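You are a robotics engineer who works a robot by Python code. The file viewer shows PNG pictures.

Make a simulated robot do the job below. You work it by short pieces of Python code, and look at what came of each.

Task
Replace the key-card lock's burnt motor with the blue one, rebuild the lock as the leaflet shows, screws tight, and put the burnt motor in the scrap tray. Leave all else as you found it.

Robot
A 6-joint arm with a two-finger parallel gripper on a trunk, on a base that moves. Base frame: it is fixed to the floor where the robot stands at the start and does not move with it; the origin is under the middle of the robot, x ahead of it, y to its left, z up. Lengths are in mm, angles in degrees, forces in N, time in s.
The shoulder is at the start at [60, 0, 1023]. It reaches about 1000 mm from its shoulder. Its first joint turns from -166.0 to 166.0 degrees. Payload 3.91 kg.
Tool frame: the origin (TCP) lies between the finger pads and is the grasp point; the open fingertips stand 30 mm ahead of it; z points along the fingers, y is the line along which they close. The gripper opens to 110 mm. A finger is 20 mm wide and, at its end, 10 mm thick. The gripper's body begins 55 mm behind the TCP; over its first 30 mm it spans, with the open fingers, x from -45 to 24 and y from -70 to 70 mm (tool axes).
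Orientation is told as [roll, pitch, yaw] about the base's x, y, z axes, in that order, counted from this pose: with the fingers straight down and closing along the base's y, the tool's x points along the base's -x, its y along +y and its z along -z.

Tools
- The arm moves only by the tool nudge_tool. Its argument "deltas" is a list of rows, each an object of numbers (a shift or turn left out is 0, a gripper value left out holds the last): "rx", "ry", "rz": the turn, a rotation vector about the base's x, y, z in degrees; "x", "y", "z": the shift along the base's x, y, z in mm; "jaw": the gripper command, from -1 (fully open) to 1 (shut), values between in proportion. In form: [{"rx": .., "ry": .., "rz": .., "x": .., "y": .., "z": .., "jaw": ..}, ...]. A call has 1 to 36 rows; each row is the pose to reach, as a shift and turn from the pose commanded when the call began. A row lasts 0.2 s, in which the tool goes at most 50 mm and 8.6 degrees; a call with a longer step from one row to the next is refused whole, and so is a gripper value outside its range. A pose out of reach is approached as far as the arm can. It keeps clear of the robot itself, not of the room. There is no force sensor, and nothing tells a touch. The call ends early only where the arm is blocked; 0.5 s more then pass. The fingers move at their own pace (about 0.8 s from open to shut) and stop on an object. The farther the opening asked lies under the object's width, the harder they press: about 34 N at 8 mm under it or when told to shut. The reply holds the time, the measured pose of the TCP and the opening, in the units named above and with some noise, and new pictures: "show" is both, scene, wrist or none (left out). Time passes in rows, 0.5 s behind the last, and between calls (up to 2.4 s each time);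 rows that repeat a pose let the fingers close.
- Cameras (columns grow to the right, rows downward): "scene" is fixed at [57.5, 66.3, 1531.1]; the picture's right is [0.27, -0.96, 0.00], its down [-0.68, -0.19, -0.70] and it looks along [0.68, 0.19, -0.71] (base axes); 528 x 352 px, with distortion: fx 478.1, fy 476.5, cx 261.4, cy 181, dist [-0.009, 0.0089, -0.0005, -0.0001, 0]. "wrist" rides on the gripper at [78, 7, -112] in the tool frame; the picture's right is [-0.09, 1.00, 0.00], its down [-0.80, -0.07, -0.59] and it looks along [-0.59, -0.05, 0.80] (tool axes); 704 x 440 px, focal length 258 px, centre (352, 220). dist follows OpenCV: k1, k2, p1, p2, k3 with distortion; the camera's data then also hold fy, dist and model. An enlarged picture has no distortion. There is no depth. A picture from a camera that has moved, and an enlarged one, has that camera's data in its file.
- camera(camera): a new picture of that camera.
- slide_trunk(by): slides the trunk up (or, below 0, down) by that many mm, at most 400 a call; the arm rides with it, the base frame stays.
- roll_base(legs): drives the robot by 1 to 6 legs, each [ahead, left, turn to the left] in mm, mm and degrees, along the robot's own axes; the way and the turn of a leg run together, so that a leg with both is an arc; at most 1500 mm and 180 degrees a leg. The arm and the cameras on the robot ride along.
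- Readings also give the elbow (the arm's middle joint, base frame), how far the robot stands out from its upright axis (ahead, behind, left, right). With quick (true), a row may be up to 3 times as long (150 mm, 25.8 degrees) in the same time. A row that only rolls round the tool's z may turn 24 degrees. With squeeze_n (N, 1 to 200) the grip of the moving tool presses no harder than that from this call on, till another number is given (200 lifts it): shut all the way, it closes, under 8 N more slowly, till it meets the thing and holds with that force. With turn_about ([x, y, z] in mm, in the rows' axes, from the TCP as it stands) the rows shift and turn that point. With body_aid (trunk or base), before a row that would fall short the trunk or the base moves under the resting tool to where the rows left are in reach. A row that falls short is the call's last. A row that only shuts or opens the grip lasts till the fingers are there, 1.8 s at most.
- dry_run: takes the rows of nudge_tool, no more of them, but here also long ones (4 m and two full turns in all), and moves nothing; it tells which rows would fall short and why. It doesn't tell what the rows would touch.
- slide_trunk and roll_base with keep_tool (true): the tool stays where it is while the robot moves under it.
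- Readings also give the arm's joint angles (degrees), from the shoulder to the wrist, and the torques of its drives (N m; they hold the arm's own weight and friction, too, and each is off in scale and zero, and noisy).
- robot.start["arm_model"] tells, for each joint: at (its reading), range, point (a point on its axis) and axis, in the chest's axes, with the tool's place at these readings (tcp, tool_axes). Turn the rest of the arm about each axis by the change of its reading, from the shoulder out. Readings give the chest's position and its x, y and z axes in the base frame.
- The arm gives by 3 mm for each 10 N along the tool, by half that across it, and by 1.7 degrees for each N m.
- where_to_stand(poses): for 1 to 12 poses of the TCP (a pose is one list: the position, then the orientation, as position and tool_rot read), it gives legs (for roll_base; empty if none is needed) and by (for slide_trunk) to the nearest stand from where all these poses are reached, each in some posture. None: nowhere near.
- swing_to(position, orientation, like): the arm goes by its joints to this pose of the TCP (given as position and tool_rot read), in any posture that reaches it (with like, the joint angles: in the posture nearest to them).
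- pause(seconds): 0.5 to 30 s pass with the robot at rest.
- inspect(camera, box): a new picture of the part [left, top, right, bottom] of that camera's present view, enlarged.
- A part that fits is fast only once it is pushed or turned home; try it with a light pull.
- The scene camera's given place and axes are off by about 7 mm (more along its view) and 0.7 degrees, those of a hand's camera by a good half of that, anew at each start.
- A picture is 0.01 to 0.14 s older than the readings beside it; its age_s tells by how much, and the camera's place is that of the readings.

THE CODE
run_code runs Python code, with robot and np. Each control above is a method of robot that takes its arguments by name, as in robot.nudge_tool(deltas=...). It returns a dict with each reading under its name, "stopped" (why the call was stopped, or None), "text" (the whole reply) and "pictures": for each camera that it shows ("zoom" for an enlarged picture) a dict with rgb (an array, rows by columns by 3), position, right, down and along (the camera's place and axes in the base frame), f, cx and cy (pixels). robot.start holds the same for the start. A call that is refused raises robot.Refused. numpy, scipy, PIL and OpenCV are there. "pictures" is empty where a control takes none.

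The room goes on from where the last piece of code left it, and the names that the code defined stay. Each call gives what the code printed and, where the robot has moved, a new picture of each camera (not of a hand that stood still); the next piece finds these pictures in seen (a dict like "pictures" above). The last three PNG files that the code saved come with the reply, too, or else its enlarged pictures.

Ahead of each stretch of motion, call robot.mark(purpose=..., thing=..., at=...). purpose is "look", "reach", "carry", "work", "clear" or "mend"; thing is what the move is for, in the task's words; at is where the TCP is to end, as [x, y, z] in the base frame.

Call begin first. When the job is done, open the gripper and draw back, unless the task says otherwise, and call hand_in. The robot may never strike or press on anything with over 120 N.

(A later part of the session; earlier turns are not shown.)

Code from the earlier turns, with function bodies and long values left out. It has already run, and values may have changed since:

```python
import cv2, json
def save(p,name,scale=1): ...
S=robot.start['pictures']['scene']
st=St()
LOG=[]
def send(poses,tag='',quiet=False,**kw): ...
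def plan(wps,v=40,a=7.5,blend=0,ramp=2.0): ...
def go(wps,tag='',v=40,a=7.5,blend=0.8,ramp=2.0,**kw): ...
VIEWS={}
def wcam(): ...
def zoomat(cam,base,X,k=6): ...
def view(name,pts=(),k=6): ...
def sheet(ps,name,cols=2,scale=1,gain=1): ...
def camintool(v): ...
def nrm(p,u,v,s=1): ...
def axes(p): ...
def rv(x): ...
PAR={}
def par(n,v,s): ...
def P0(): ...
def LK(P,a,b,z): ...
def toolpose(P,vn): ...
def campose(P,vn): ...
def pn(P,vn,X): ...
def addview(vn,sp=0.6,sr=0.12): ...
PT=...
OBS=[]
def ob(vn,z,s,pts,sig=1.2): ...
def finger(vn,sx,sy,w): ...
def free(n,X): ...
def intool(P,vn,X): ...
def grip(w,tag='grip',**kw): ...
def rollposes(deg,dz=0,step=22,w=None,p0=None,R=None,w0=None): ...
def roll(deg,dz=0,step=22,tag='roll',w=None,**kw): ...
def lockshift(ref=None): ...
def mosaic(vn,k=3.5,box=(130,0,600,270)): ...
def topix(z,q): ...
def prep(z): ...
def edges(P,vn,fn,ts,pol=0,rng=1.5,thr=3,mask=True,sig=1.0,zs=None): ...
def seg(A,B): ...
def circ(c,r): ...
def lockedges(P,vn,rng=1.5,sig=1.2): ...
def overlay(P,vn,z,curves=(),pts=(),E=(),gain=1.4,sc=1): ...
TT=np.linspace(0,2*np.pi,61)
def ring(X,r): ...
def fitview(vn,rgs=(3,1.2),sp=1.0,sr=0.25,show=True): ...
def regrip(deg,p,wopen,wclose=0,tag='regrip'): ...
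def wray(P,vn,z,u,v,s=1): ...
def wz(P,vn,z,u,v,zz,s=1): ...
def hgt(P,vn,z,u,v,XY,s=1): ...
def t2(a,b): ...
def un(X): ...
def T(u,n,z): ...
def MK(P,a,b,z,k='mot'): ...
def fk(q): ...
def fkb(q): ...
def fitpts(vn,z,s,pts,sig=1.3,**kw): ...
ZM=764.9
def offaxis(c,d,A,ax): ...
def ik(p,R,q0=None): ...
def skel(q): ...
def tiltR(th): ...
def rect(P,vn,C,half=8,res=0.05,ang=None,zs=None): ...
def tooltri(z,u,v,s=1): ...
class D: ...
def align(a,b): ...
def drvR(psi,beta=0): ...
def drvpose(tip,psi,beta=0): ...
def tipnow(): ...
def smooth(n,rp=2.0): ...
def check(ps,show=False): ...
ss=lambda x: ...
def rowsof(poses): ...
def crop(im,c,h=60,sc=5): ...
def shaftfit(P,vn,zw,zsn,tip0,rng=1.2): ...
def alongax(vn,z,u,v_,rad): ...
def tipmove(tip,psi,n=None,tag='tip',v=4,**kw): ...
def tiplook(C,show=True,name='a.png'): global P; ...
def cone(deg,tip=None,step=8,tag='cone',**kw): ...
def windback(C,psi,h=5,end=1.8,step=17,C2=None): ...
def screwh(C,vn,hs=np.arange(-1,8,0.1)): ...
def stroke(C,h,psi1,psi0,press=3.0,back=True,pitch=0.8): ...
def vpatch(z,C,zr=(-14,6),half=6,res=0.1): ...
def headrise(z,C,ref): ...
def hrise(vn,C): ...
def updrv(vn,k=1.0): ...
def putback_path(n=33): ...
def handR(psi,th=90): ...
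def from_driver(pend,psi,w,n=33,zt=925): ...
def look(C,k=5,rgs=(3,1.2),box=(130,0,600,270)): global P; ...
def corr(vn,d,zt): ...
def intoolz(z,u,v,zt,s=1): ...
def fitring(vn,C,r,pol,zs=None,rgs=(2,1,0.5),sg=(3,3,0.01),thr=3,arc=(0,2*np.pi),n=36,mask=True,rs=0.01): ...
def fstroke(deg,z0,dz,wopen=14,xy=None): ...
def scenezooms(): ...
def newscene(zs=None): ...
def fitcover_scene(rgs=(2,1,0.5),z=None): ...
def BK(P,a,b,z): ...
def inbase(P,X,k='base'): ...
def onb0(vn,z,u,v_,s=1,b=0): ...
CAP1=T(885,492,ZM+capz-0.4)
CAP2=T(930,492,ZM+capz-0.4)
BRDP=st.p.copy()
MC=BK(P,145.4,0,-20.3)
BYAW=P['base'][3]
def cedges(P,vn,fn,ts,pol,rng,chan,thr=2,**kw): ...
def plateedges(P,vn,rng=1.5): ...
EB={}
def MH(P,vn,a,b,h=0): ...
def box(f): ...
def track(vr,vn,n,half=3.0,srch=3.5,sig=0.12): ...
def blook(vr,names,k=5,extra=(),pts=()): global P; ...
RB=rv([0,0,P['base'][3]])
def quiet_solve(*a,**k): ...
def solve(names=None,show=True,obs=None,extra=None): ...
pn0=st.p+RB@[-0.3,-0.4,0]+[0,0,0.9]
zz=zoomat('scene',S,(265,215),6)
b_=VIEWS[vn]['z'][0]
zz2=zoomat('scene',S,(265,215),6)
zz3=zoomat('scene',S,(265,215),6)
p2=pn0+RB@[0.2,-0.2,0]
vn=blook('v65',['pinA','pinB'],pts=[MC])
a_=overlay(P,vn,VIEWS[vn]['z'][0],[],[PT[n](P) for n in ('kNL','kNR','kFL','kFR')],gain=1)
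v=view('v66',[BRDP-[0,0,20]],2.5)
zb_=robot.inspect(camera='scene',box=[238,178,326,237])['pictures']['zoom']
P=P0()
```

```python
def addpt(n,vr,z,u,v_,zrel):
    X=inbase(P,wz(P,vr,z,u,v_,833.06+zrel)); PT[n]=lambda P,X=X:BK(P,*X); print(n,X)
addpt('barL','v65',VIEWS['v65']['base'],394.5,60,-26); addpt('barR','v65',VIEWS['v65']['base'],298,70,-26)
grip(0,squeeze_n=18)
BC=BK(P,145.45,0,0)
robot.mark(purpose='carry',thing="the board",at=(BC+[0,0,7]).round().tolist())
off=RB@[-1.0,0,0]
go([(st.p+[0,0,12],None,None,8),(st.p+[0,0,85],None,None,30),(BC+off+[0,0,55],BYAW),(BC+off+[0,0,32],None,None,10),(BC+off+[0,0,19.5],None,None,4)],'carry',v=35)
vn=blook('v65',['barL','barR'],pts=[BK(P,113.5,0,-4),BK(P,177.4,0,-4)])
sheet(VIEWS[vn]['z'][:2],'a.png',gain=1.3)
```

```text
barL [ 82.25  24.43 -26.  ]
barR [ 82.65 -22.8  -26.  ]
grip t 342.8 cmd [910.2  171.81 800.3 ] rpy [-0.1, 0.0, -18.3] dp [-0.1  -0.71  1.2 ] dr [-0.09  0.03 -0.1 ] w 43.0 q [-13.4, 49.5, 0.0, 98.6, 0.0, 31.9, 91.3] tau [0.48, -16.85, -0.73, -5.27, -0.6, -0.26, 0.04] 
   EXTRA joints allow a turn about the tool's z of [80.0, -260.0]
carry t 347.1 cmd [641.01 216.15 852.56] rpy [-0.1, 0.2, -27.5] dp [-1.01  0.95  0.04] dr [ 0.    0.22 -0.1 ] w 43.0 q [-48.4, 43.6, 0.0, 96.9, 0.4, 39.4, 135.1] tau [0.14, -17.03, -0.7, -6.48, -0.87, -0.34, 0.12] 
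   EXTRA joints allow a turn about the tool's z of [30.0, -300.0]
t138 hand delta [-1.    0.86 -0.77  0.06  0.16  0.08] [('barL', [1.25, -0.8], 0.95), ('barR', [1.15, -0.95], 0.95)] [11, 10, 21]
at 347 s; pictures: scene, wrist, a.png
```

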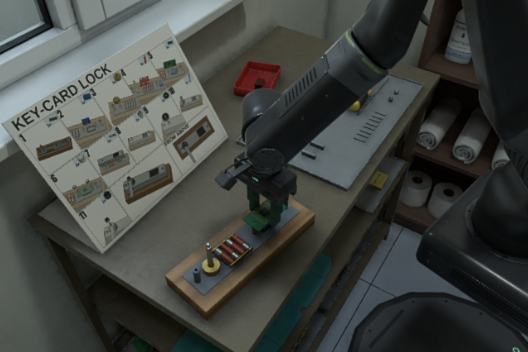

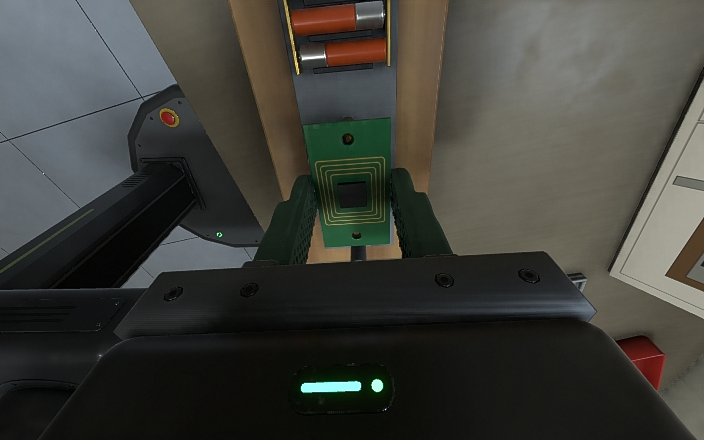

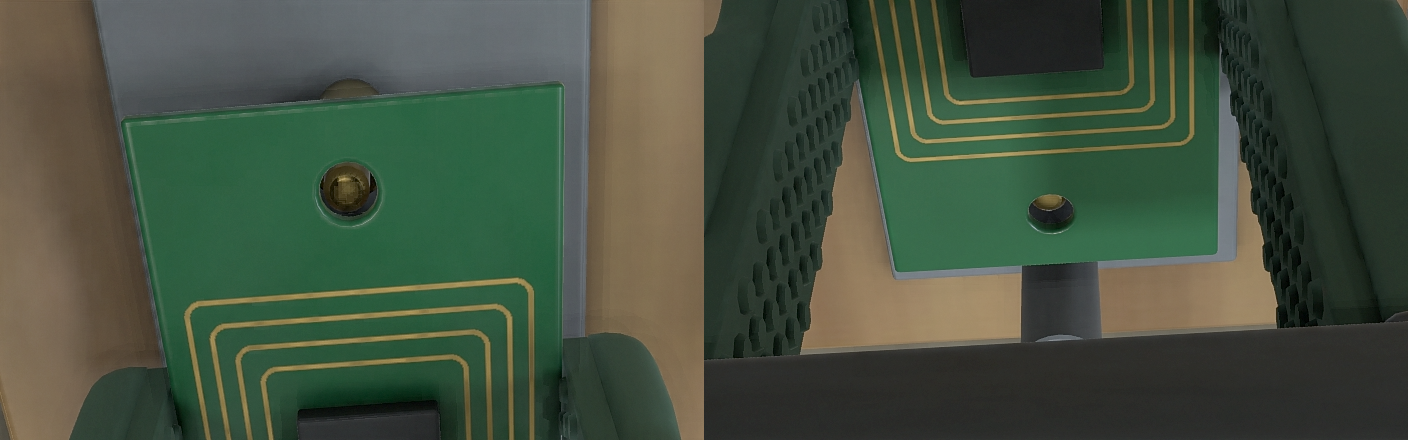

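```python
z=VIEWS[vn]['z']; ob(vn,z[0],1,dict(pinA=(347,190)),1.2); P=solve(['v_'+vn],True,[o for o in OBS if o[0]==vn],EB[vn])
par('bh',[-1,0,23.3,0],[5,2,2,2])
def BH(P,vn,a,b):
    p,R=toolpose(P,vn); x,y,zt,t=P['bh']; return p+R@(np.array([x,y,zt])+rv([0,0,t])@np.array([-a,b,0]))
for n,(a,b) in dict(NL=(-40.81,21.8),NR=(-40.81,-21.8),FL=(40.81,21.8),FR=(40.81,-21.8),hA=(-31.95,0),hB=(31.95,0)).items(): PT['bh'+n]=lambda P,a=a,b=b,vn=vn:BH(P,vn,a,b)
n0=len(OBS); ob(vn,z[0],1,dict(bhNR=(121,120),bhNL=(565,84),bhhA=(349,193)),1.2); ob(vn,z[1],1,dict(bhFR=(192,273),bhFL=(514,255),bhhB=(347,214)),1.2)
P=solve(['bh'],True,OBS[n0:],[]); del OBS[n0:]
print(inbase(P,BH(P,vn,-31.95,0)),inbase(P,BH(P,vn,31.95,0)),P['pin']); save(dict(rgb=np.zeros((8,8,3),np.uint8)),'a.png')
```

```text
v_t138 [-0.96  0.83 -0.74  0.09  0.18  0.08] +- [0.1  0.13 0.13 0.12 0.09 0.05]
rms 0.39493236919668046 []
bh [-0.49  0.16 21.64  0.18] +- [0.11 0.06 0.21 0.08]
rms 0.2935454725086077 []
[111.68   0.49  -2.77] [175.58   0.41  -3.  ] [113.55 177.43  -8.72]
at 347 s; pictures: a.png
```

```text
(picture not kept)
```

```python
p1=st.p+RB@[1.25,-0.35,0]
send([(p1+[0,0,dz],st.R,0) for dz in (-0.6,-1.8,-3.2,-4.6,-6,-7.4)],'insert')
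vn=blook('v65',['barL','barR'],pts=[BK(P,113.5,0,-10),BK(P,177.4,0,-10)]); print(inbase(P,BH(P,vn,-31.95,0)),inbase(P,BH(P,vn,31.95,0)))
sheet(VIEWS[vn]['z'][:2],'a.png',gain=1.3)
```

```text
insert t 348.6 cmd [641.96 215.27 845.16] rpy [-0.2, 0.2, -27.4] dp [-0.56 -1.07  0.54] dr [-0.09  0.27  0.  ] w 43.0 q [-48.3, 44.3, 0.0, 97.3, 0.4, 38.3, 135.0] tau [0.46, -16.64, -1.02, -6.06, -0.64, -0.07, 0.08] 
   EXTRA joints allow a turn about the tool's z of [30.0, -300.0]
t139 hand delta [-0.56  0.03 -0.44  0.04  0.19  0.12] [('barL', [0.8, 0.05], 0.93), ('barR', [0.7, 0.05], 0.94)] [24, 10, 19]
[113.67  -0.42  -9.89] [177.57  -0.46 -10.09]
at 349 s; pictures: scene, wrist, a.png
```

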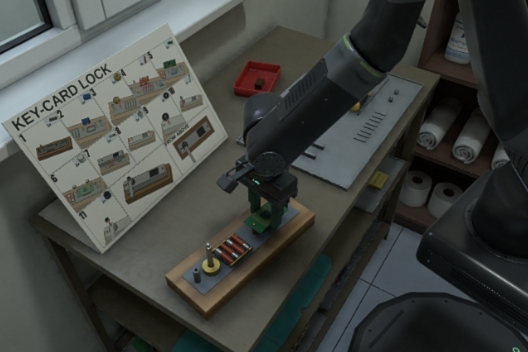

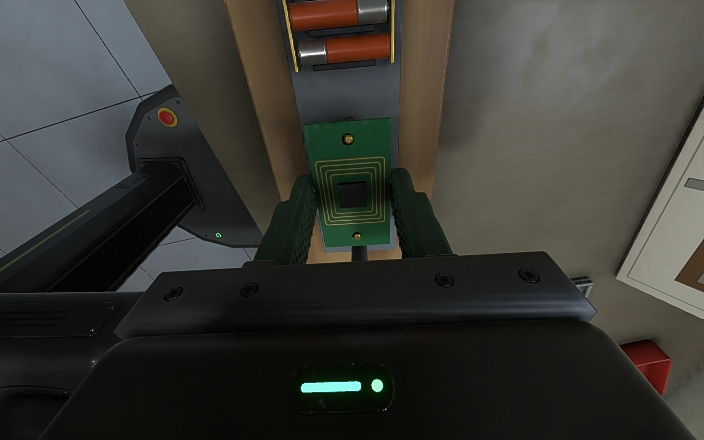

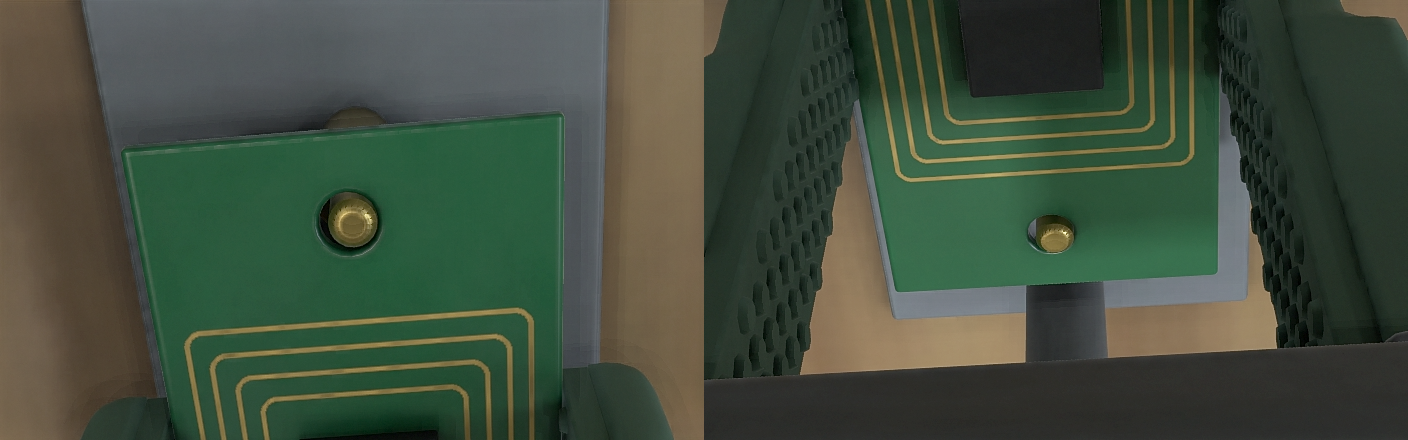

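```python
p1=st.p+RB@[0,0.3,0]
send([(p1+[0,0,dz],st.R,0) for dz in (-1.8,-4,-6,-7.3,-8.0)],'seat')
vn=blook('v65',['barL','barR'],pts=[BK(P,113.5,0,-12),BK(P,177.4,0,-12)]); print(inbase(P,BH(P,vn,-31.95,0)),inbase(P,BH(P,vn,31.95,0)))
robot.mark(purpose='clear',thing="the board",at=(st.p+[0,0,45]).round().tolist())
grip(55,'open',squeeze_n=200)
vn=blook('v65',['barL','barR'],pts=[BK(P,113.5,0,-12),BK(P,177.4,0,-12)]); VBD=vn
a_=overlay(P,vn,VIEWS[vn]['z'][0],[],[PT[n](P) for n in ('bNL','bNR','pinA')],gain=1); b_=overlay(P,vn,VIEWS[vn]['z'][1],[],[PT[n](P) for n in ('bFL','bFR','pinB')],gain=1)
robot.mark(purpose='reach',thing="a white cap",at=CAP1.round().tolist())
go([(st.p+[0,0,48],None,None,20),(CAP1+[0,0,65],-18.2,28),(CAP1+[0,0,22],None,26,12),(CAP1,None,26,6)],'cap',v=40)
v=view('v67',[CAP1-[0,0,24]],5)
sheet([a_,b_,v['z'][0]],'a.png',gain=1.3)
```

```text
seat t 350.0 cmd [642.1  215.53 837.16] rpy [-0.1, 0.1, -27.4] dp [-1.8   0.07  2.54] dr [-0.04  0.13  0.  ] w 43.0 q [-48.4, 45.1, 0.0, 97.3, 0.2, 37.5, 135.3] tau [0.63, -14.52, -0.97, -5.5, -0.53, -0.31, 0.05] 
   EXTRA joints allow a turn about the tool's z of [30.0, -300.0]
t140 hand delta [-1.27  0.07  1.46  0.04  0.08  0.13] [('barL', [1.2, -0.1], 0.95), ('barR', [1.35, 0.45], 0.94)] [24, 10, 19]
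[113.05  -0.4  -16.03] [176.95  -0.43 -16.13]
open t 350.8 cmd [642.1  215.53 837.16] rpy [-0.1, 0.0, -27.4] dp [-1.   -0.13  1.34] dr [-0.09  0.05  0.  ] w 55.3 q [-48.5, 45.3, 0.0, 97.3, 0.2, 37.3, 135.3] tau [0.88, -17.5, -0.98, -5.48, -0.75, -0.36, 0.04] 
   EXTRA joints allow a turn about the tool's z of [30.0, -300.0]
t141 hand delta [-1.83  0.2  -0.45 -0.02 -0.    0.16] [('barL', [2.05, -0.05], 0.94), ('barR', [1.85, -0.1], 0.94)] [31, 26]
cap t 355.9 cmd [994.39 190.97 798.05] rpy [0.0, 0.4, -18.3] dp [-0.59 -1.17  0.35] dr [ 0.13  0.38 -0.1 ] w 27.0 q [-4.7, 53.5, 0.0, 88.1, 0.4, 38.4, 82.3] tau [0.26, -19.7, -0.89, -5.92, -0.82, -0.22, 0.12] 
   EXTRA joints allow a turn about the tool's z of [90.0, -250.0]
at 356 s; pictures: scene, wrist, a.png
```

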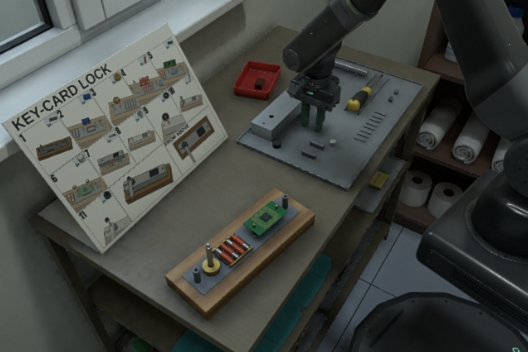

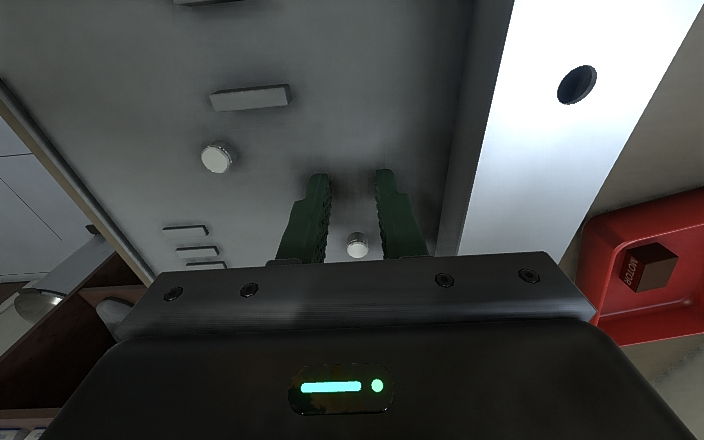

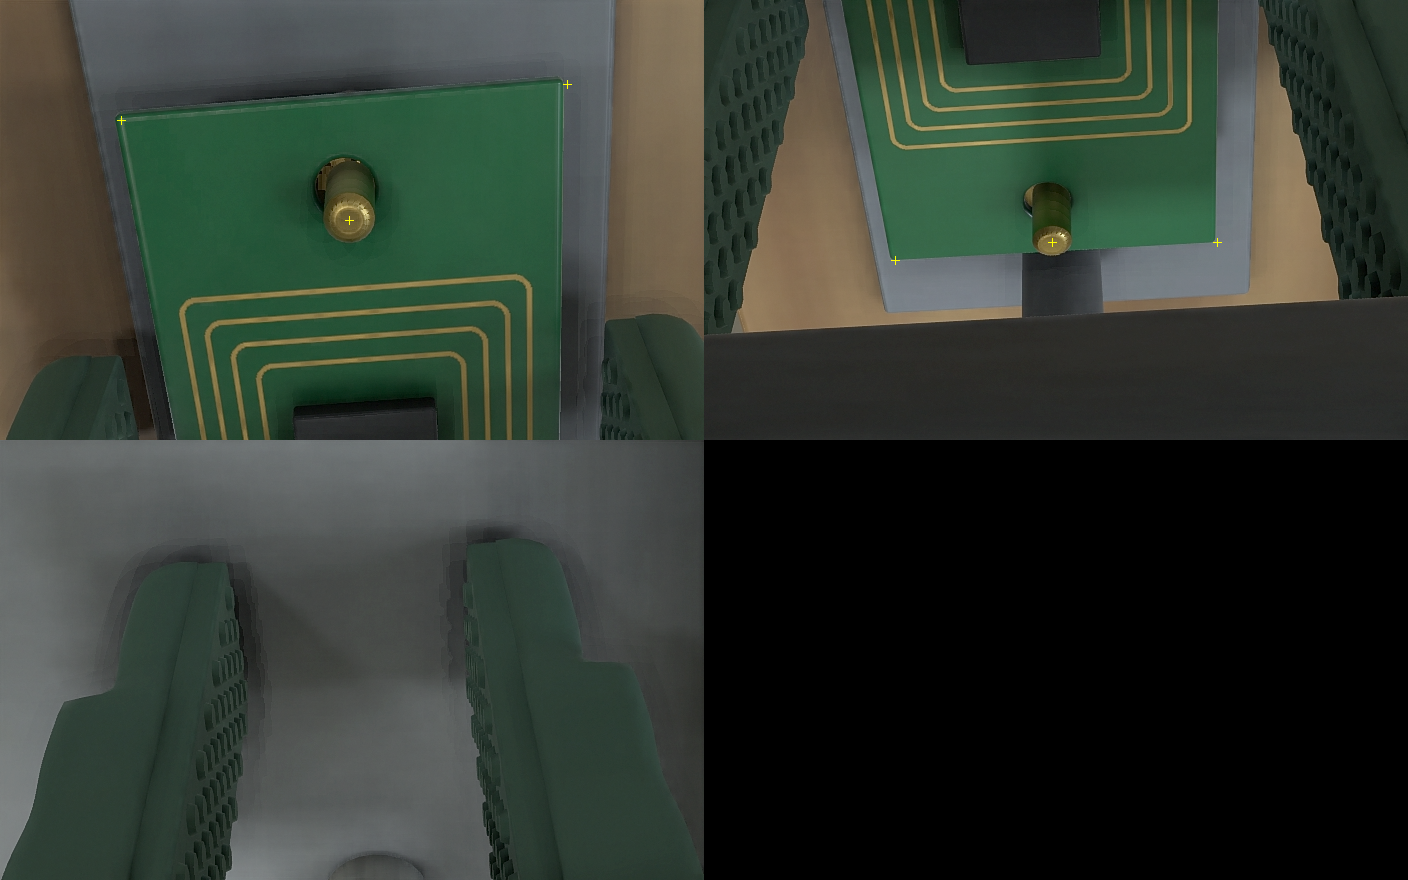

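```python
for k in ('v49','v52','v56','v58','v64','v66','v67'):
    if 'v_'+k not in PAR: addview(k)
P=P0()
C1=CAP1.copy(); C1[2]=ZM+12.5; C2=CAP2.copy(); C2[2]=ZM+12.5
ims=[]
for k in ('v52','v58','v66','v67'):
    b=VIEWS[k]['base']; zs_=[b]+VIEWS[k]['z']
    ims.append(rect(P,k,C1,40,0.25,ang=-18.2,zs=[b]))
for im in ims: cv2.circle(im,(160,160),30,(255,0,0),1)
sheet(ims,'a.png',cols=4,gain=1.6)
b=VIEWS['v67']['base']; zc=zoomat('wrist',b,(217,157),6); VIEWS['v67']['z'].append(zc)
zz=robot.inspect(camera='scene',box=[295,110,361,162])['pictures']['zoom']
sheet([zc,zz],'b.png',gain=1.4)
print(un(wz(P,'v67',b,215,159,ZM+12.5)),un(wz(P,'v67',b,357,247,ZM+12.5)))
```

```text
[858.13 421.33 777.4 ] [926.81 491.93 777.4 ]
at 356 s; pictures: a.png, b.png
```

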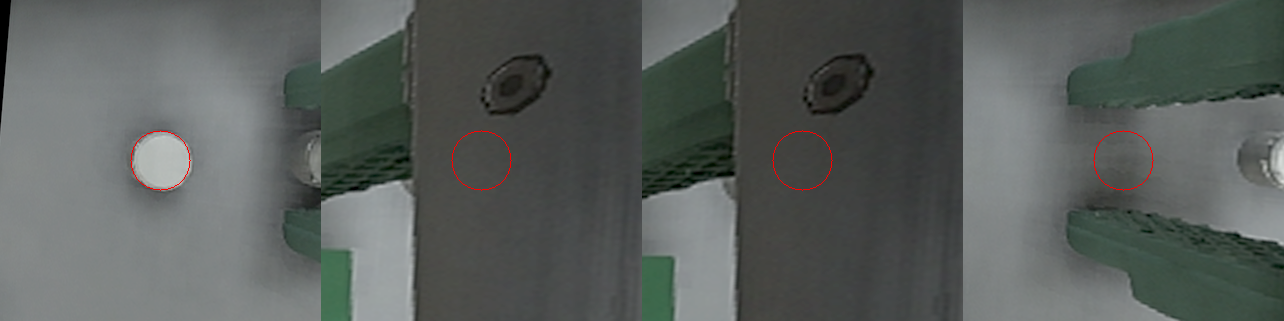

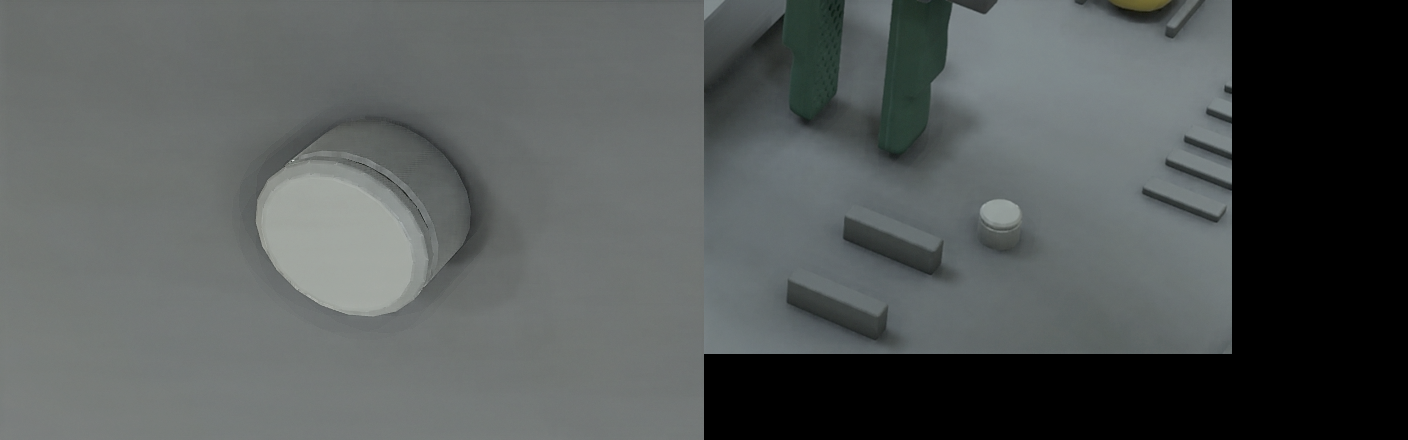

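```python
c1=wz(P,'v67',zc,341,243,ZM+12.5); print(un(c1))
robot.mark(purpose='mend',thing="the white cap that slid on the mat",at=(c1+[0,0,21]).round().tolist())
go([(st.p+[0,0,24],None,28,12),(c1+[0,0,46],None,30,25),(c1+[0,0,37],None,None,6)],'cap',v=25,blend=0.5)
v=view('v68',[c1],5); addview('v68'); P=P0()
sheet([overlay(P,'v68',v['z'][0],[ring(c1,6.7)])],'a.png',cols=1)
```

```text
[858.92 420.87 777.4 ]
cap t 358.0 cmd [947.4  131.54 814.4 ] rpy [0.0, 0.4, -18.4] dp [-0.5  -0.34  1.9 ] dr [ 0.13  0.38 -0.2 ] w 30.8 q [-7.0, 46.6, 0.0, 101.7, 0.5, 31.8, 84.5] tau [0.34, -17.0, -0.89, -4.64, -0.72, -0.31, 0.11] 
   EXTRA joints allow a turn about the tool's z of [80.0, -250.0]
at 358 s; pictures: scene, wrist, a.png
```

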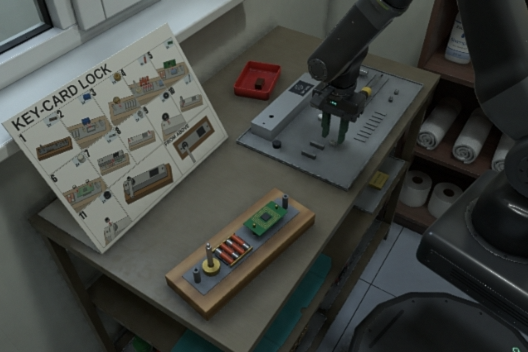

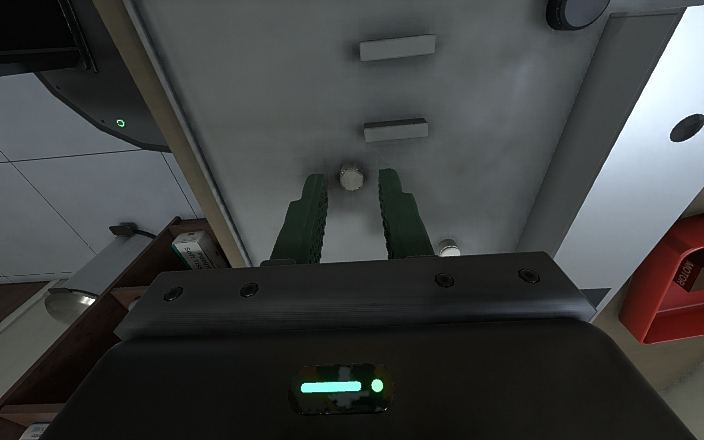

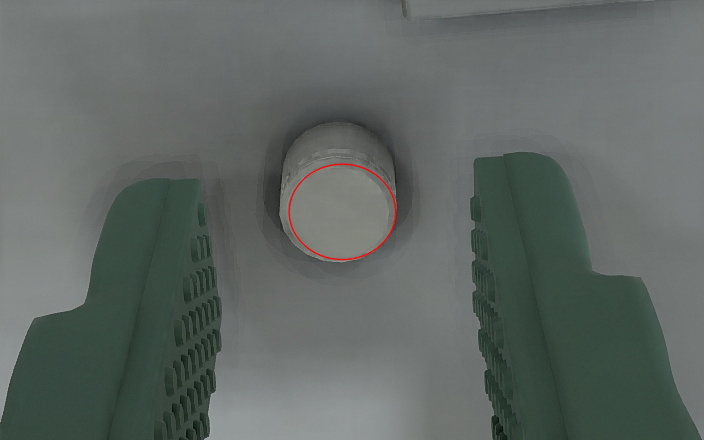

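```python
go([(np.array([st.p[0]-0.15,st.p[1]-0.45,798.0]),None,26)],'down',v=6)
grip(0)
v=view('v69',[c1],6)
PA=PT['pinA'](P); PB=PT['pinB'](P)
robot.mark(purpose='carry',thing="a white cap",at=(PA+[0,0,26]).round().tolist())
go([(st.p+[0,0,15],None,None,10),(st.p+[0,0,90],None,None,30),(PA+[0,0,70],BYAW),(PA+[0,0,48],None,None,10),(PA+[0,0,37],None,None,4)],'carry',v=35)
vn=blook('v65',['barL','barR'],k=6,pts=[PA+[0,0,10],PB]); zz=zoomat('scene',S,topix(S,pn(P,'S',PA+[0,0,5])),6); VIEWS[vn]['sz']=[zz]
sheet([v['z'][0],overlay(P,vn,VIEWS[vn]['z'][0],[ring(PA,2.5)],gain=1),zz],'a.png',gain=1.3)
```

```text
down t 359.3 cmd [947.25 131.09 798.  ] rpy [0.0, -0.1, -18.3] dp [0.35 0.41 1.7 ] dr [-0.03 -0.09 -0.1 ] w 26.5 q [-7.2, 48.8, 0.0, 101.7, -0.1, 29.5, 85.2] tau [0.21, -16.99, -1.0, -4.68, -0.71, -0.3, 0.11] 
   EXTRA joints allow a turn about the tool's z of [80.0, -250.0]
grip t 360.1 cmd [947.25 131.09 798.  ] rpy [-0.1, -0.1, -18.3] dp [-1.45 -1.59  1.9 ] dr [-0.13 -0.06 -0.1 ] w 13.9 q [-7.2, 48.9, 0.0, 101.8, -0.1, 29.4, 85.3] tau [0.6, -16.88, -0.98, -4.25, -0.67, -0.28, 0.07] 
   EXTRA joints allow a turn about the tool's z of [80.0, -250.0]
carry t 365.4 cmd [613.59 230.39 861.34] rpy [-0.2, 0.0, -27.3] dp [-0.79 -0.49  0.86] dr [-0.18  0.09  0.1 ] w 13.9 q [-51.0, 44.0, 0.0, 93.3, 0.3, 42.8, 137.6] tau [0.3, -17.65, -0.97, -7.16, -0.78, -0.13, 0.03] 
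   EXTRA joints allow a turn about the tool's z of [30.0, -310.0]
t142 hand delta [-0.68 -0.39 -0.32 -0.04  0.02  0.27] [('barL', [1.0, 0.5], 0.88), ('barR', [0.7, 0.5], 0.87)] [21, 22]
at 365 s; pictures: scene, wrist, a.png
```

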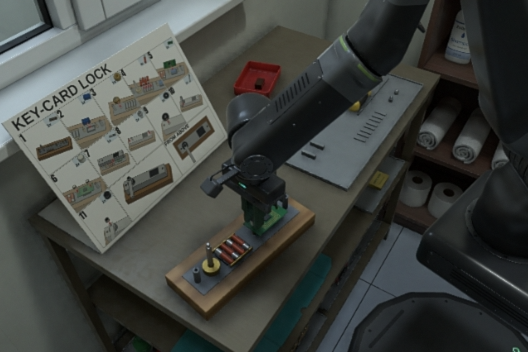

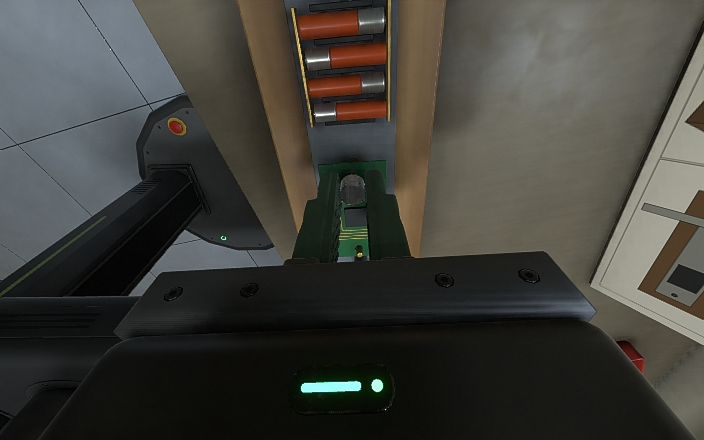

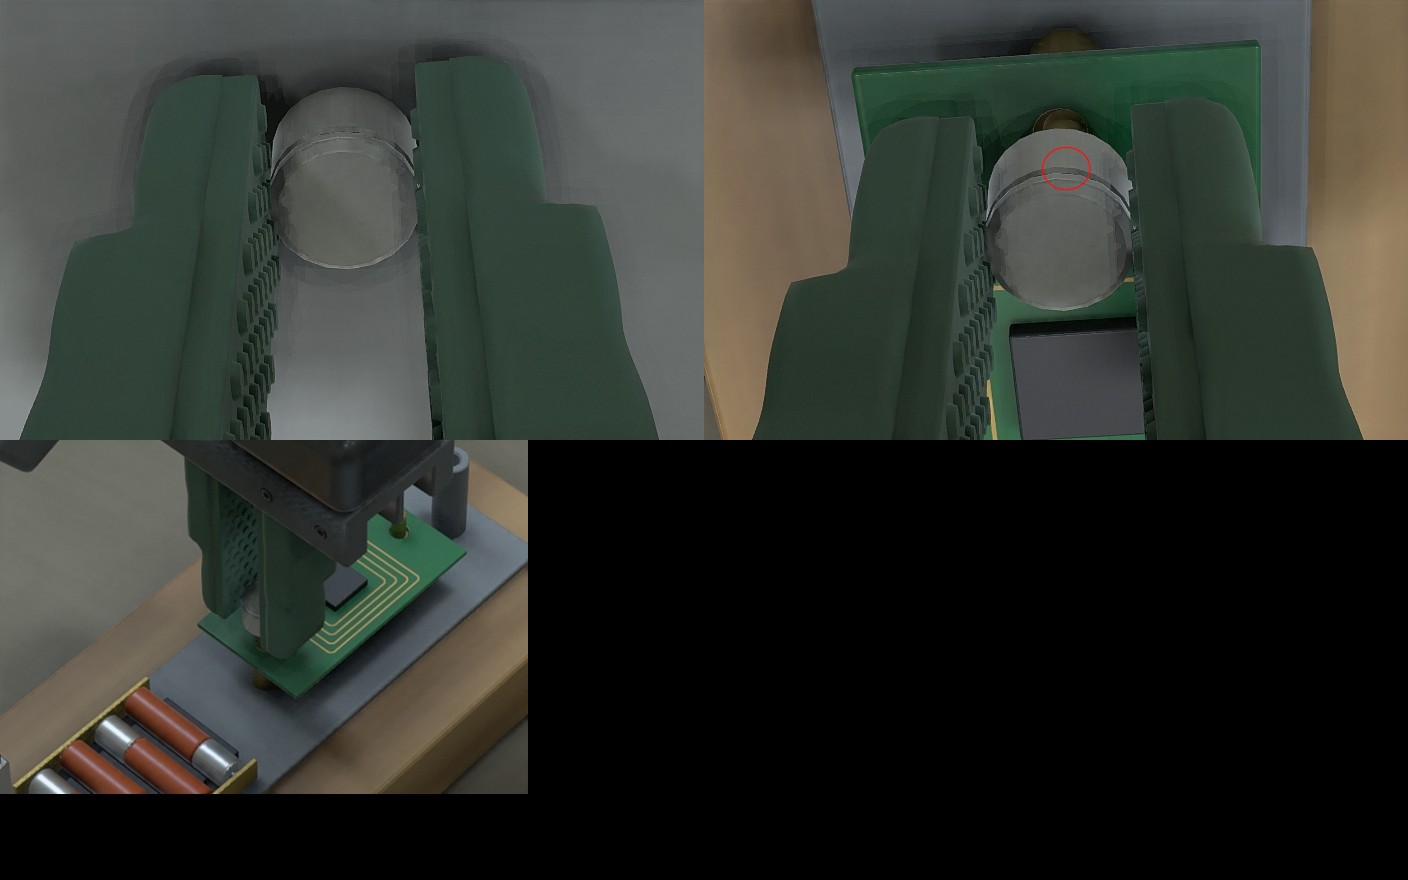

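```python
addview('v46',1.2,.2); z=VIEWS['v46']['z'][0]; n0=len(OBS); ob('v46',z,1,dict(bNR=(163,117),bNL=(523,89)),1.2)
P=solve(['v_v46'],False,OBS[n0:],[]); P=solve(['v_v46'],True,OBS[n0:],plateedges(P,'v46')); del OBS[n0:]
ref=intool(P,'v46',BK(P,113.55,0,-4.0)); print('seated cap top in tool',ref,'by ray',intoolz(z,349,217,ref[2]))
def caplow(z,u):
    pass
z=VIEWS[vn]['z'][0]
CT=intoolz(z,356.5,243,21.1); print('now',CT,'pin in tool',intool(P,vn,PA))
def toolcurve(vn,X,r): p,R=toolpose(P,vn); return p+(np.array(X)+r*np.stack([np.cos(TT),np.sin(TT),0*TT],-1))@R.T
sheet([overlay(P,'v46',VIEWS['v46']['z'][0],[toolcurve('v46',ref+[0,0,1],7.35),toolcurve('v46',ref+[0,0,12.3],7.35)]),overlay(P,vn,z,[toolcurve(vn,CT+[0,0,1],7.35),toolcurve(vn,CT+[0,0,12.3],7.35)])],'a.png')
```

```text
v_v46 [-0.7   0.15 -0.15 -0.04  0.03 -0.11] +- [0.19 0.17 0.29 0.17 0.19 0.15]
rms 0.46907433894296463 []
seated cap top in tool [-1.07  0.11 21.  ] by ray [-0.62  0.22 21.  ]
now [-0.3   0.15 21.1 ] pin in tool [-0.43  0.69 36.68]
at 365 s; pictures: a.png
```

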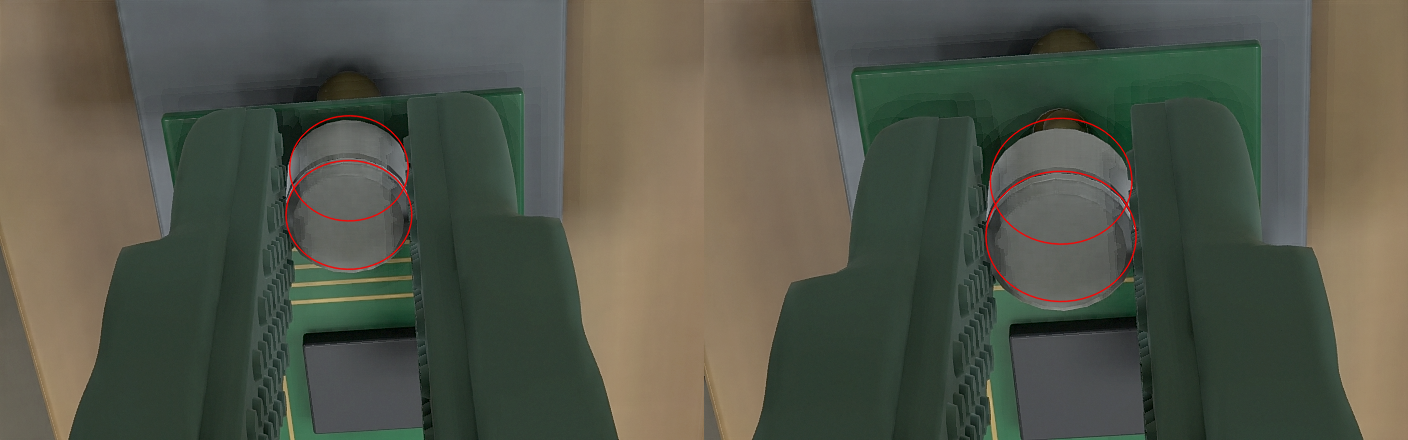

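```python
CT=np.array([-0.9,0.1,21.1])
def held(vn,Xt): p,R=toolpose(P,vn); return inbase(P,p+R@Xt)
robot.mark(purpose='work',thing="a white cap",at=(PA+[0,0,24]).round().tolist())
p1=st.p+RB@[-0.45,0.35,0]
send([(p1+[0,0,dz],st.R,0) for dz in (-0.8,-2.2,-3.6,-5,-6.5,-8,-9.5)],'insert')
vn=blook('v65',['barL','barR'],k=6,pts=[PA+[0,0,3]]); print('cap top',held(vn,CT))
sheet([VIEWS[vn]['z'][0]],'a.png',cols=1,gain=1.3)
```

```text
insert t 367.1 cmd [613.35 230.9  851.84] rpy [-0.2, 0.0, -27.3] dp [-1.05 -1.8   0.96] dr [-0.18  0.09  0.1 ] w 13.9 q [-51.0, 45.1, 0.0, 93.3, 0.3, 41.7, 137.6] tau [0.38, -17.33, -0.83, -6.56, -0.88, -0.41, 0.09] 
   EXTRA joints allow a turn about the tool's z of [30.0, -310.0]
t143 hand delta [-0.31 -0.01  0.08 -0.04  0.02  0.27] [('barL', [0.5, 0.1], 0.86), ('barR', [0.25, 0.25], 0.87)] [22, 21]
cap top [113.73   0.29  -2.24]
at 367 s; pictures: scene, wrist, a.png
```

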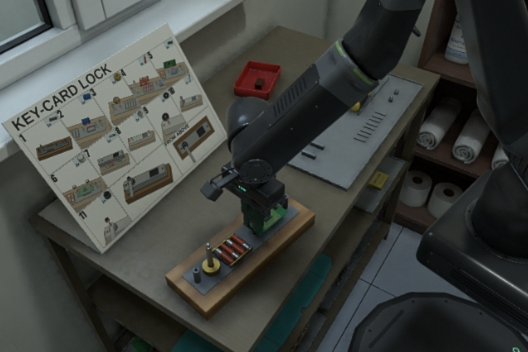

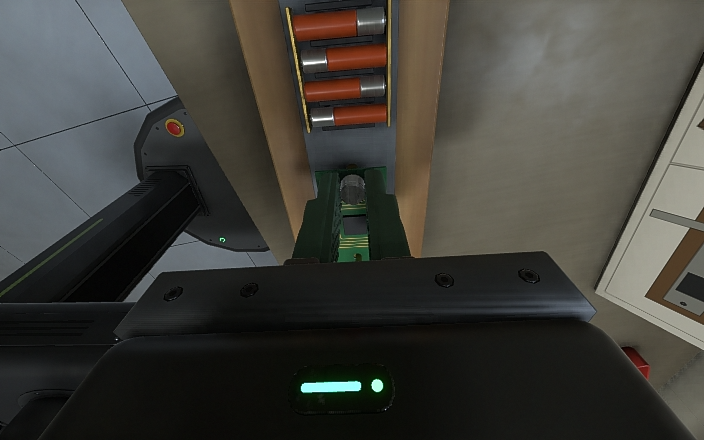

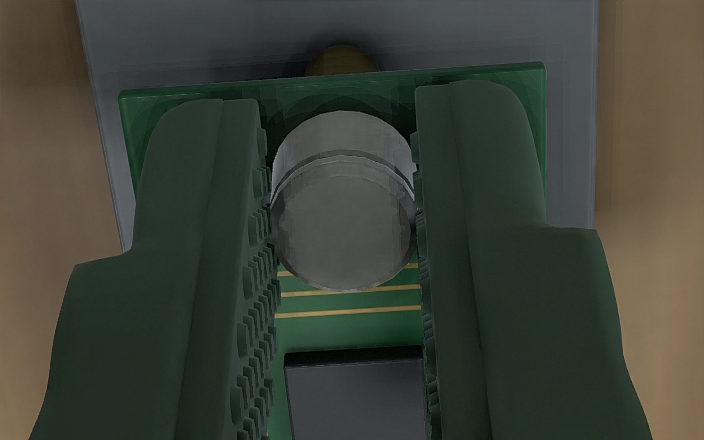

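```python
pn0=st.p+RB@[-0.1,-0.2,-1.8]
send([(pn0+[0,0,dz],st.R,0) for dz in (0.5,-1.5,-4,-6.5)],'press')
vn=blook('v65',['barL','barR'],k=6,pts=[PA+[0,0,3]]); print('cap top',held(vn,CT)); a_=VIEWS[vn]['z'][0]
send([(pn0+[0,0,dz],st.R,0) for dz in (-3.5,-0.8,0.6,1.2)],'pull')
vn=blook('v65',['barL','barR'],k=6,pts=[PA+[0,0,3]]); print('cap top',held(vn,CT))
sheet([a_,VIEWS[vn]['z'][0]],'a.png',gain=1.3)
```

```text
press t 368.1 cmd [613.17 230.77 843.54] rpy [-0.1, 0.1, -27.2] dp [-0.07 -1.07  7.36] dr [-0.04  0.13  0.2 ] w 13.9 q [-51.0, 45.5, 0.0, 93.4, 0.2, 41.2, 137.7] tau [0.13, -11.8, -1.09, -4.5, -0.24, -0.66, 0.08] 
   EXTRA joints allow a turn about the tool's z of [30.0, -310.0]
t144 hand delta [ 0.27 -0.36  5.77 -0.    0.04  0.29] [('barL', [-1.9, 0.6], 0.84), ('barR', [-1.3, 2.35], 0.86)] [22, 21]
cap top [114.29   0.05  -4.85]
pull t 369.3 cmd [613.17 230.77 851.24] rpy [-0.2, 0.0, -27.3] dp [-0.37 -0.37  1.66] dr [-0.18  0.09  0.1 ] w 13.9 q [-51.0, 45.0, 0.0, 93.4, 0.3, 41.7, 137.6] tau [0.3, -17.87, -0.98, -7.14, -0.84, -0.17, 0.08] 
   EXTRA joints allow a turn about the tool's z of [30.0, -310.0]
t145 hand delta [-0.26 -0.48  1.04 -0.04  0.04  0.26] [('barL', [0.15, 0.6], 0.85), ('barR', [0.05, 1.0], 0.88)] [22, 21]
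cap top [113.88  -0.31  -1.87]
at 369 s; pictures: scene, wrist, a.png
```

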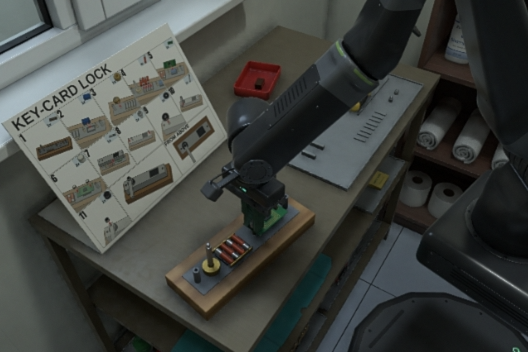

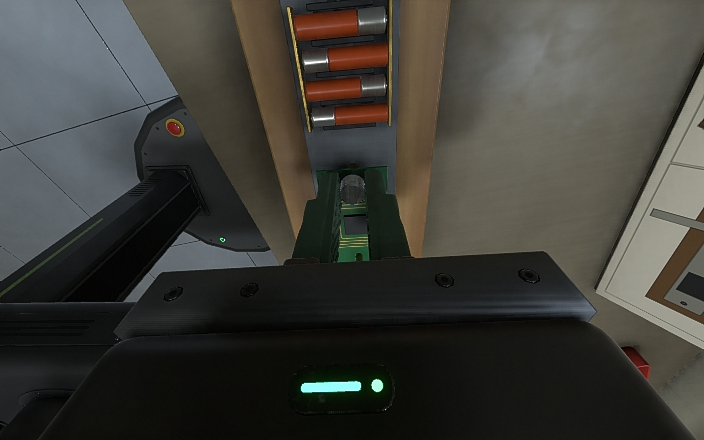

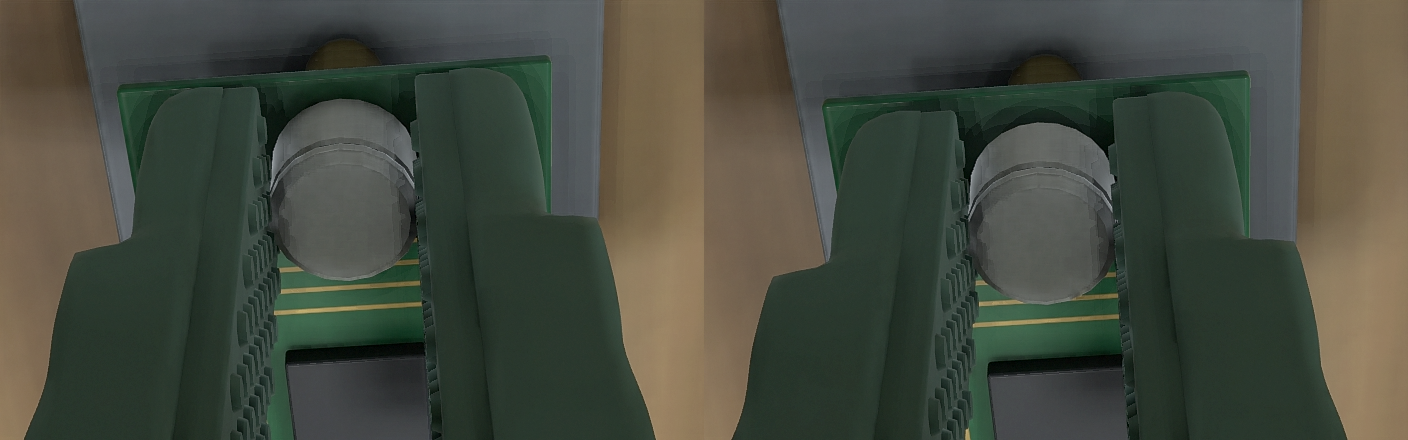

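```python
pn0=pn0+[0,0,-0.8]
send([(pn0+[0,0,dz],st.R,0) for dz in (0,-2.5,-5,-7.5)],'press')
send([(pn0+[0,0,dz],st.R,0) for dz in (-4,-1.8)],'ease',quiet=True)
send([(pn0+[0,0,dz],st.R,0) for dz in (-1.8,-1.8,-1.5,0,1.5,3,4)],'lightpull',squeeze_n=1)
vn=blook('v65',['barL','barR'],k=6,pts=[PA+[0,0,3]]); print('cap top if it came along',held(vn,CT))
sheet([overlay(P,vn,VIEWS[vn]['z'][0],[ring(BK(P,113.55,0,-5.3),7.35),ring(BK(P,113.55,0,-16.6),7.35)])],'a.png',cols=1)
```

```text
press t 370.3 cmd [613.17 230.77 841.74] rpy [0.0, 0.1, -27.3] dp [ 0.23 -0.37  8.46] dr [0.05 0.09 0.1 ] w 13.9 q [-51.2, 45.5, 0.0, 93.3, 0.1, 41.1, 137.9] tau [-0.12, -9.45, -0.69, -2.12, 0.2, -0.46, 0.04] 
   EXTRA joints allow a turn about the tool's z of [30.0, -310.0]
lightpull t 372.5 cmd [613.17 230.77 853.24] rpy [-0.2, 0.1, -27.2] dp [ 0.33 -1.47  1.06] dr [-0.13  0.18  0.2 ] w 14.6 q [-51.0, 44.8, 0.0, 93.4, 0.3, 41.7, 137.6] tau [0.87, -17.47, -0.98, -6.41, -0.88, 0.11, 0.06] 
   EXTRA joints allow a turn about the tool's z of [30.0, -310.0]
t146 hand delta [ 0.34 -0.29  0.04 -0.03  0.02  0.31] [('barL', [-0.1, 0.4], 0.87), ('barR', [-0.4, 0.55], 0.89)] [22, 21]
cap top if it came along [114.34   0.14  -0.88]
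at 373 s; pictures: scene, wrist, a.png
```

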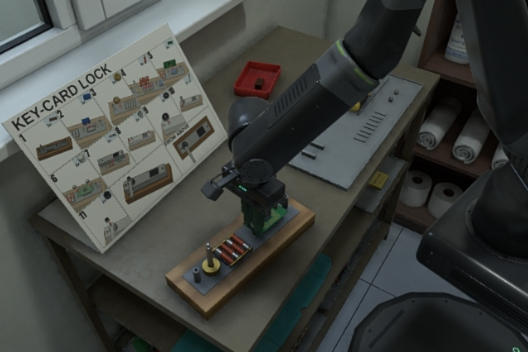

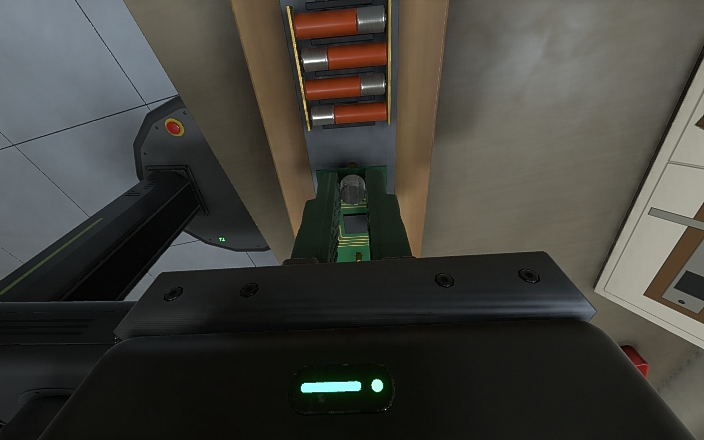

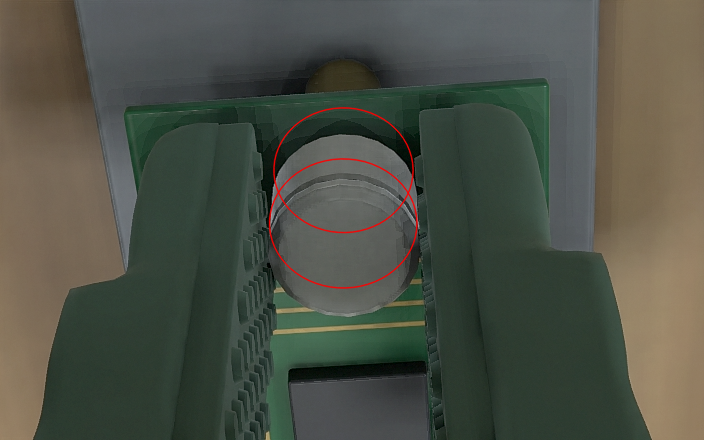

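```python
import inspect as _i
print(PA,PB,CT,pn0)
for l in LOG[-14:]: print(str(l)[:260])
b=wcam(); 
sheet([b,zoomat('wrist',b,PT['pinA'](P),5),zoomat('wrist',b,PT['pinB'](P),6)],'now.png',cols=2,gain=1.3)
```

```text
[613.59 230.39 824.34] [670.28 200.96 824.34] [-0.9  0.1 21.1] [613.17 230.77 849.24]
('insert', array([641.96, 215.27, 845.16]), array([[-0.89,  0.46,  0.  ],
       [ 0.46,  0.89,  0.  ],
       [ 0.  ,  0.  , -1.  ]]), {'stopped': None, 'text': "time_s: 348.6\nposition: [641.4, 214.2, 845.7]\ntool_rot: [-0.2, 0.2, -27.4]\nwidth: 43.0\njoint 
('seat', array([642.1 , 215.53, 837.16]), array([[-0.89,  0.46,  0.  ],
       [ 0.46,  0.89,  0.  ],
       [ 0.  ,  0.  , -1.  ]]), {'stopped': None, 'text': "time_s: 350.0\nposition: [640.3, 215.6, 839.7]\ntool_rot: [-0.1, 0.1, -27.4]\nwidth: 43.0\njoint an
('open', array([642.1 , 215.53, 837.16]), array([[-0.89,  0.46,  0.  ],
       [ 0.46,  0.89,  0.  ],
       [ 0.  ,  0.  , -1.  ]]), {'stopped': None, 'text': "time_s: 350.8\nposition: [641.1, 215.4, 838.5]\ntool_rot: [-0.1, 0.0, -27.4]\nwidth: 55.3\njoint an
('cap', array([994.39, 190.97, 798.05]), array([[-0.95,  0.31,  0.  ],
       [ 0.31,  0.95,  0.  ],
       [ 0.  ,  0.  , -1.  ]]), {'stopped': None, 'text': "time_s: 355.9\nposition: [993.8, 189.8, 798.4]\ntool_rot: [0.0, 0.4, -18.3]\nwidth: 27.0\njoint angl
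('cap', array([947.4 , 131.54, 814.4 ]), array([[-0.95,  0.31,  0.  ],
       [ 0.31,  0.95,  0.  ],
       [ 0.  ,  0.  , -1.  ]]), {'stopped': None, 'text': "time_s: 358.0\nposition: [946.9, 131.2, 816.3]\ntool_rot: [0.0, 0.4, -18.4]\nwidth: 30.8\njoint angl
('down', array([947.25, 131.09, 798.  ]), array([[-0.95,  0.31,  0.  ],
       [ 0.31,  0.95,  0.  ],
       [ 0.  ,  0.  , -1.  ]]), {'stopped': None, 'text': "time_s: 359.3\nposition: [947.6, 131.5, 799.7]\ntool_rot: [0.0, -0.1, -18.3]\nwidth: 26.5\njoint an
('grip', array([947.25, 131.09, 798.  ]), array([[-0.95,  0.31,  0.  ],
       [ 0.31,  0.95,  0.  ],
       [ 0.  ,  0.  , -1.  ]]), {'stopped': None, 'text': "time_s: 360.1\nposition: [945.8, 129.5, 799.9]\ntool_rot: [-0.1, -0.1, -18.3]\nwidth: 13.9\njoint a
('carry', array([613.59, 230.39, 861.34]), array([[-0.89,  0.46,  0.  ],
       [ 0.46,  0.89,  0.  ],
       [ 0.  ,  0.  , -1.  ]]), {'stopped': None, 'text': "time_s: 365.4\nposition: [612.8, 229.9, 862.2]\ntool_rot: [-0.2, 0.0, -27.3]\nwidth: 13.9\njoint a
('insert', array([613.35, 230.9 , 851.84]), array([[-0.89,  0.46,  0.  ],
       [ 0.46,  0.89,  0.  ],
       [ 0.  ,  0.  , -1.  ]]), {'stopped': None, 'text': "time_s: 367.1\nposition: [612.3, 229.1, 852.8]\ntool_rot: [-0.2, 0.0, -27.3]\nwidth: 13.9\njoint 
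('press', array([613.17, 230.77, 843.54]), array([[-0.89,  0.46,  0.  ],
       [ 0.46,  0.89,  0.  ],
       [ 0.  ,  0.  , -1.  ]]), {'stopped': None, 'text': "time_s: 368.1\nposition: [613.1, 229.7, 850.9]\ntool_rot: [-0.1, 0.1, -27.2]\nwidth: 13.9\njoint a
('pull', array([613.17, 230.77, 851.24]), array([[-0.89,  0.46,  0.  ],
       [ 0.46,  0.89,  0.  ],
       [ 0.  ,  0.  , -1.  ]]), {'stopped': None, 'text': "time_s: 369.3\nposition: [612.8, 230.4, 852.9]\ntool_rot: [-0.2, 0.0, -27.3]\nwidth: 13.9\njoint an
('press', array([613.17, 230.77, 841.74]), array([[-0.89,  0.46,  0.  ],
       [ 0.46,  0.89,  0.  ],
       [ 0.  ,  0.  , -1.  ]]), {'stopped': None, 'text': "time_s: 370.3\nposition: [613.4, 230.4, 850.2]\ntool_rot: [0.0, 0.1, -27.3]\nwidth: 13.9\njoint an
('ease', array([613.17, 230.77, 847.44]), array([[-0.89,  0.46,  0.  ],
       [ 0.46,  0.89,  0.  ],
       [ 0.  ,  0.  , -1.  ]]), {'stopped': None, 'text': "time_s: 370.9\nposition: [613.4, 230.4, 850.2]\ntool_rot: [-0.1, 0.1, -27.2]\nwidth: 13.9\njoint an
('lightpull', array([613.17, 230.77, 853.24]), array([[-0.89,  0.46,  0.  ],
       [ 0.46,  0.89,  0.  ],
       [ 0.  ,  0.  , -1.  ]]), {'stopped': None, 'text': "time_s: 372.5\nposition: [613.5, 229.3, 854.3]\ntool_rot: [-0.2, 0.1, -27.2]\nwidth: 14.6\njoi
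at 373 s; pictures: now.png
```

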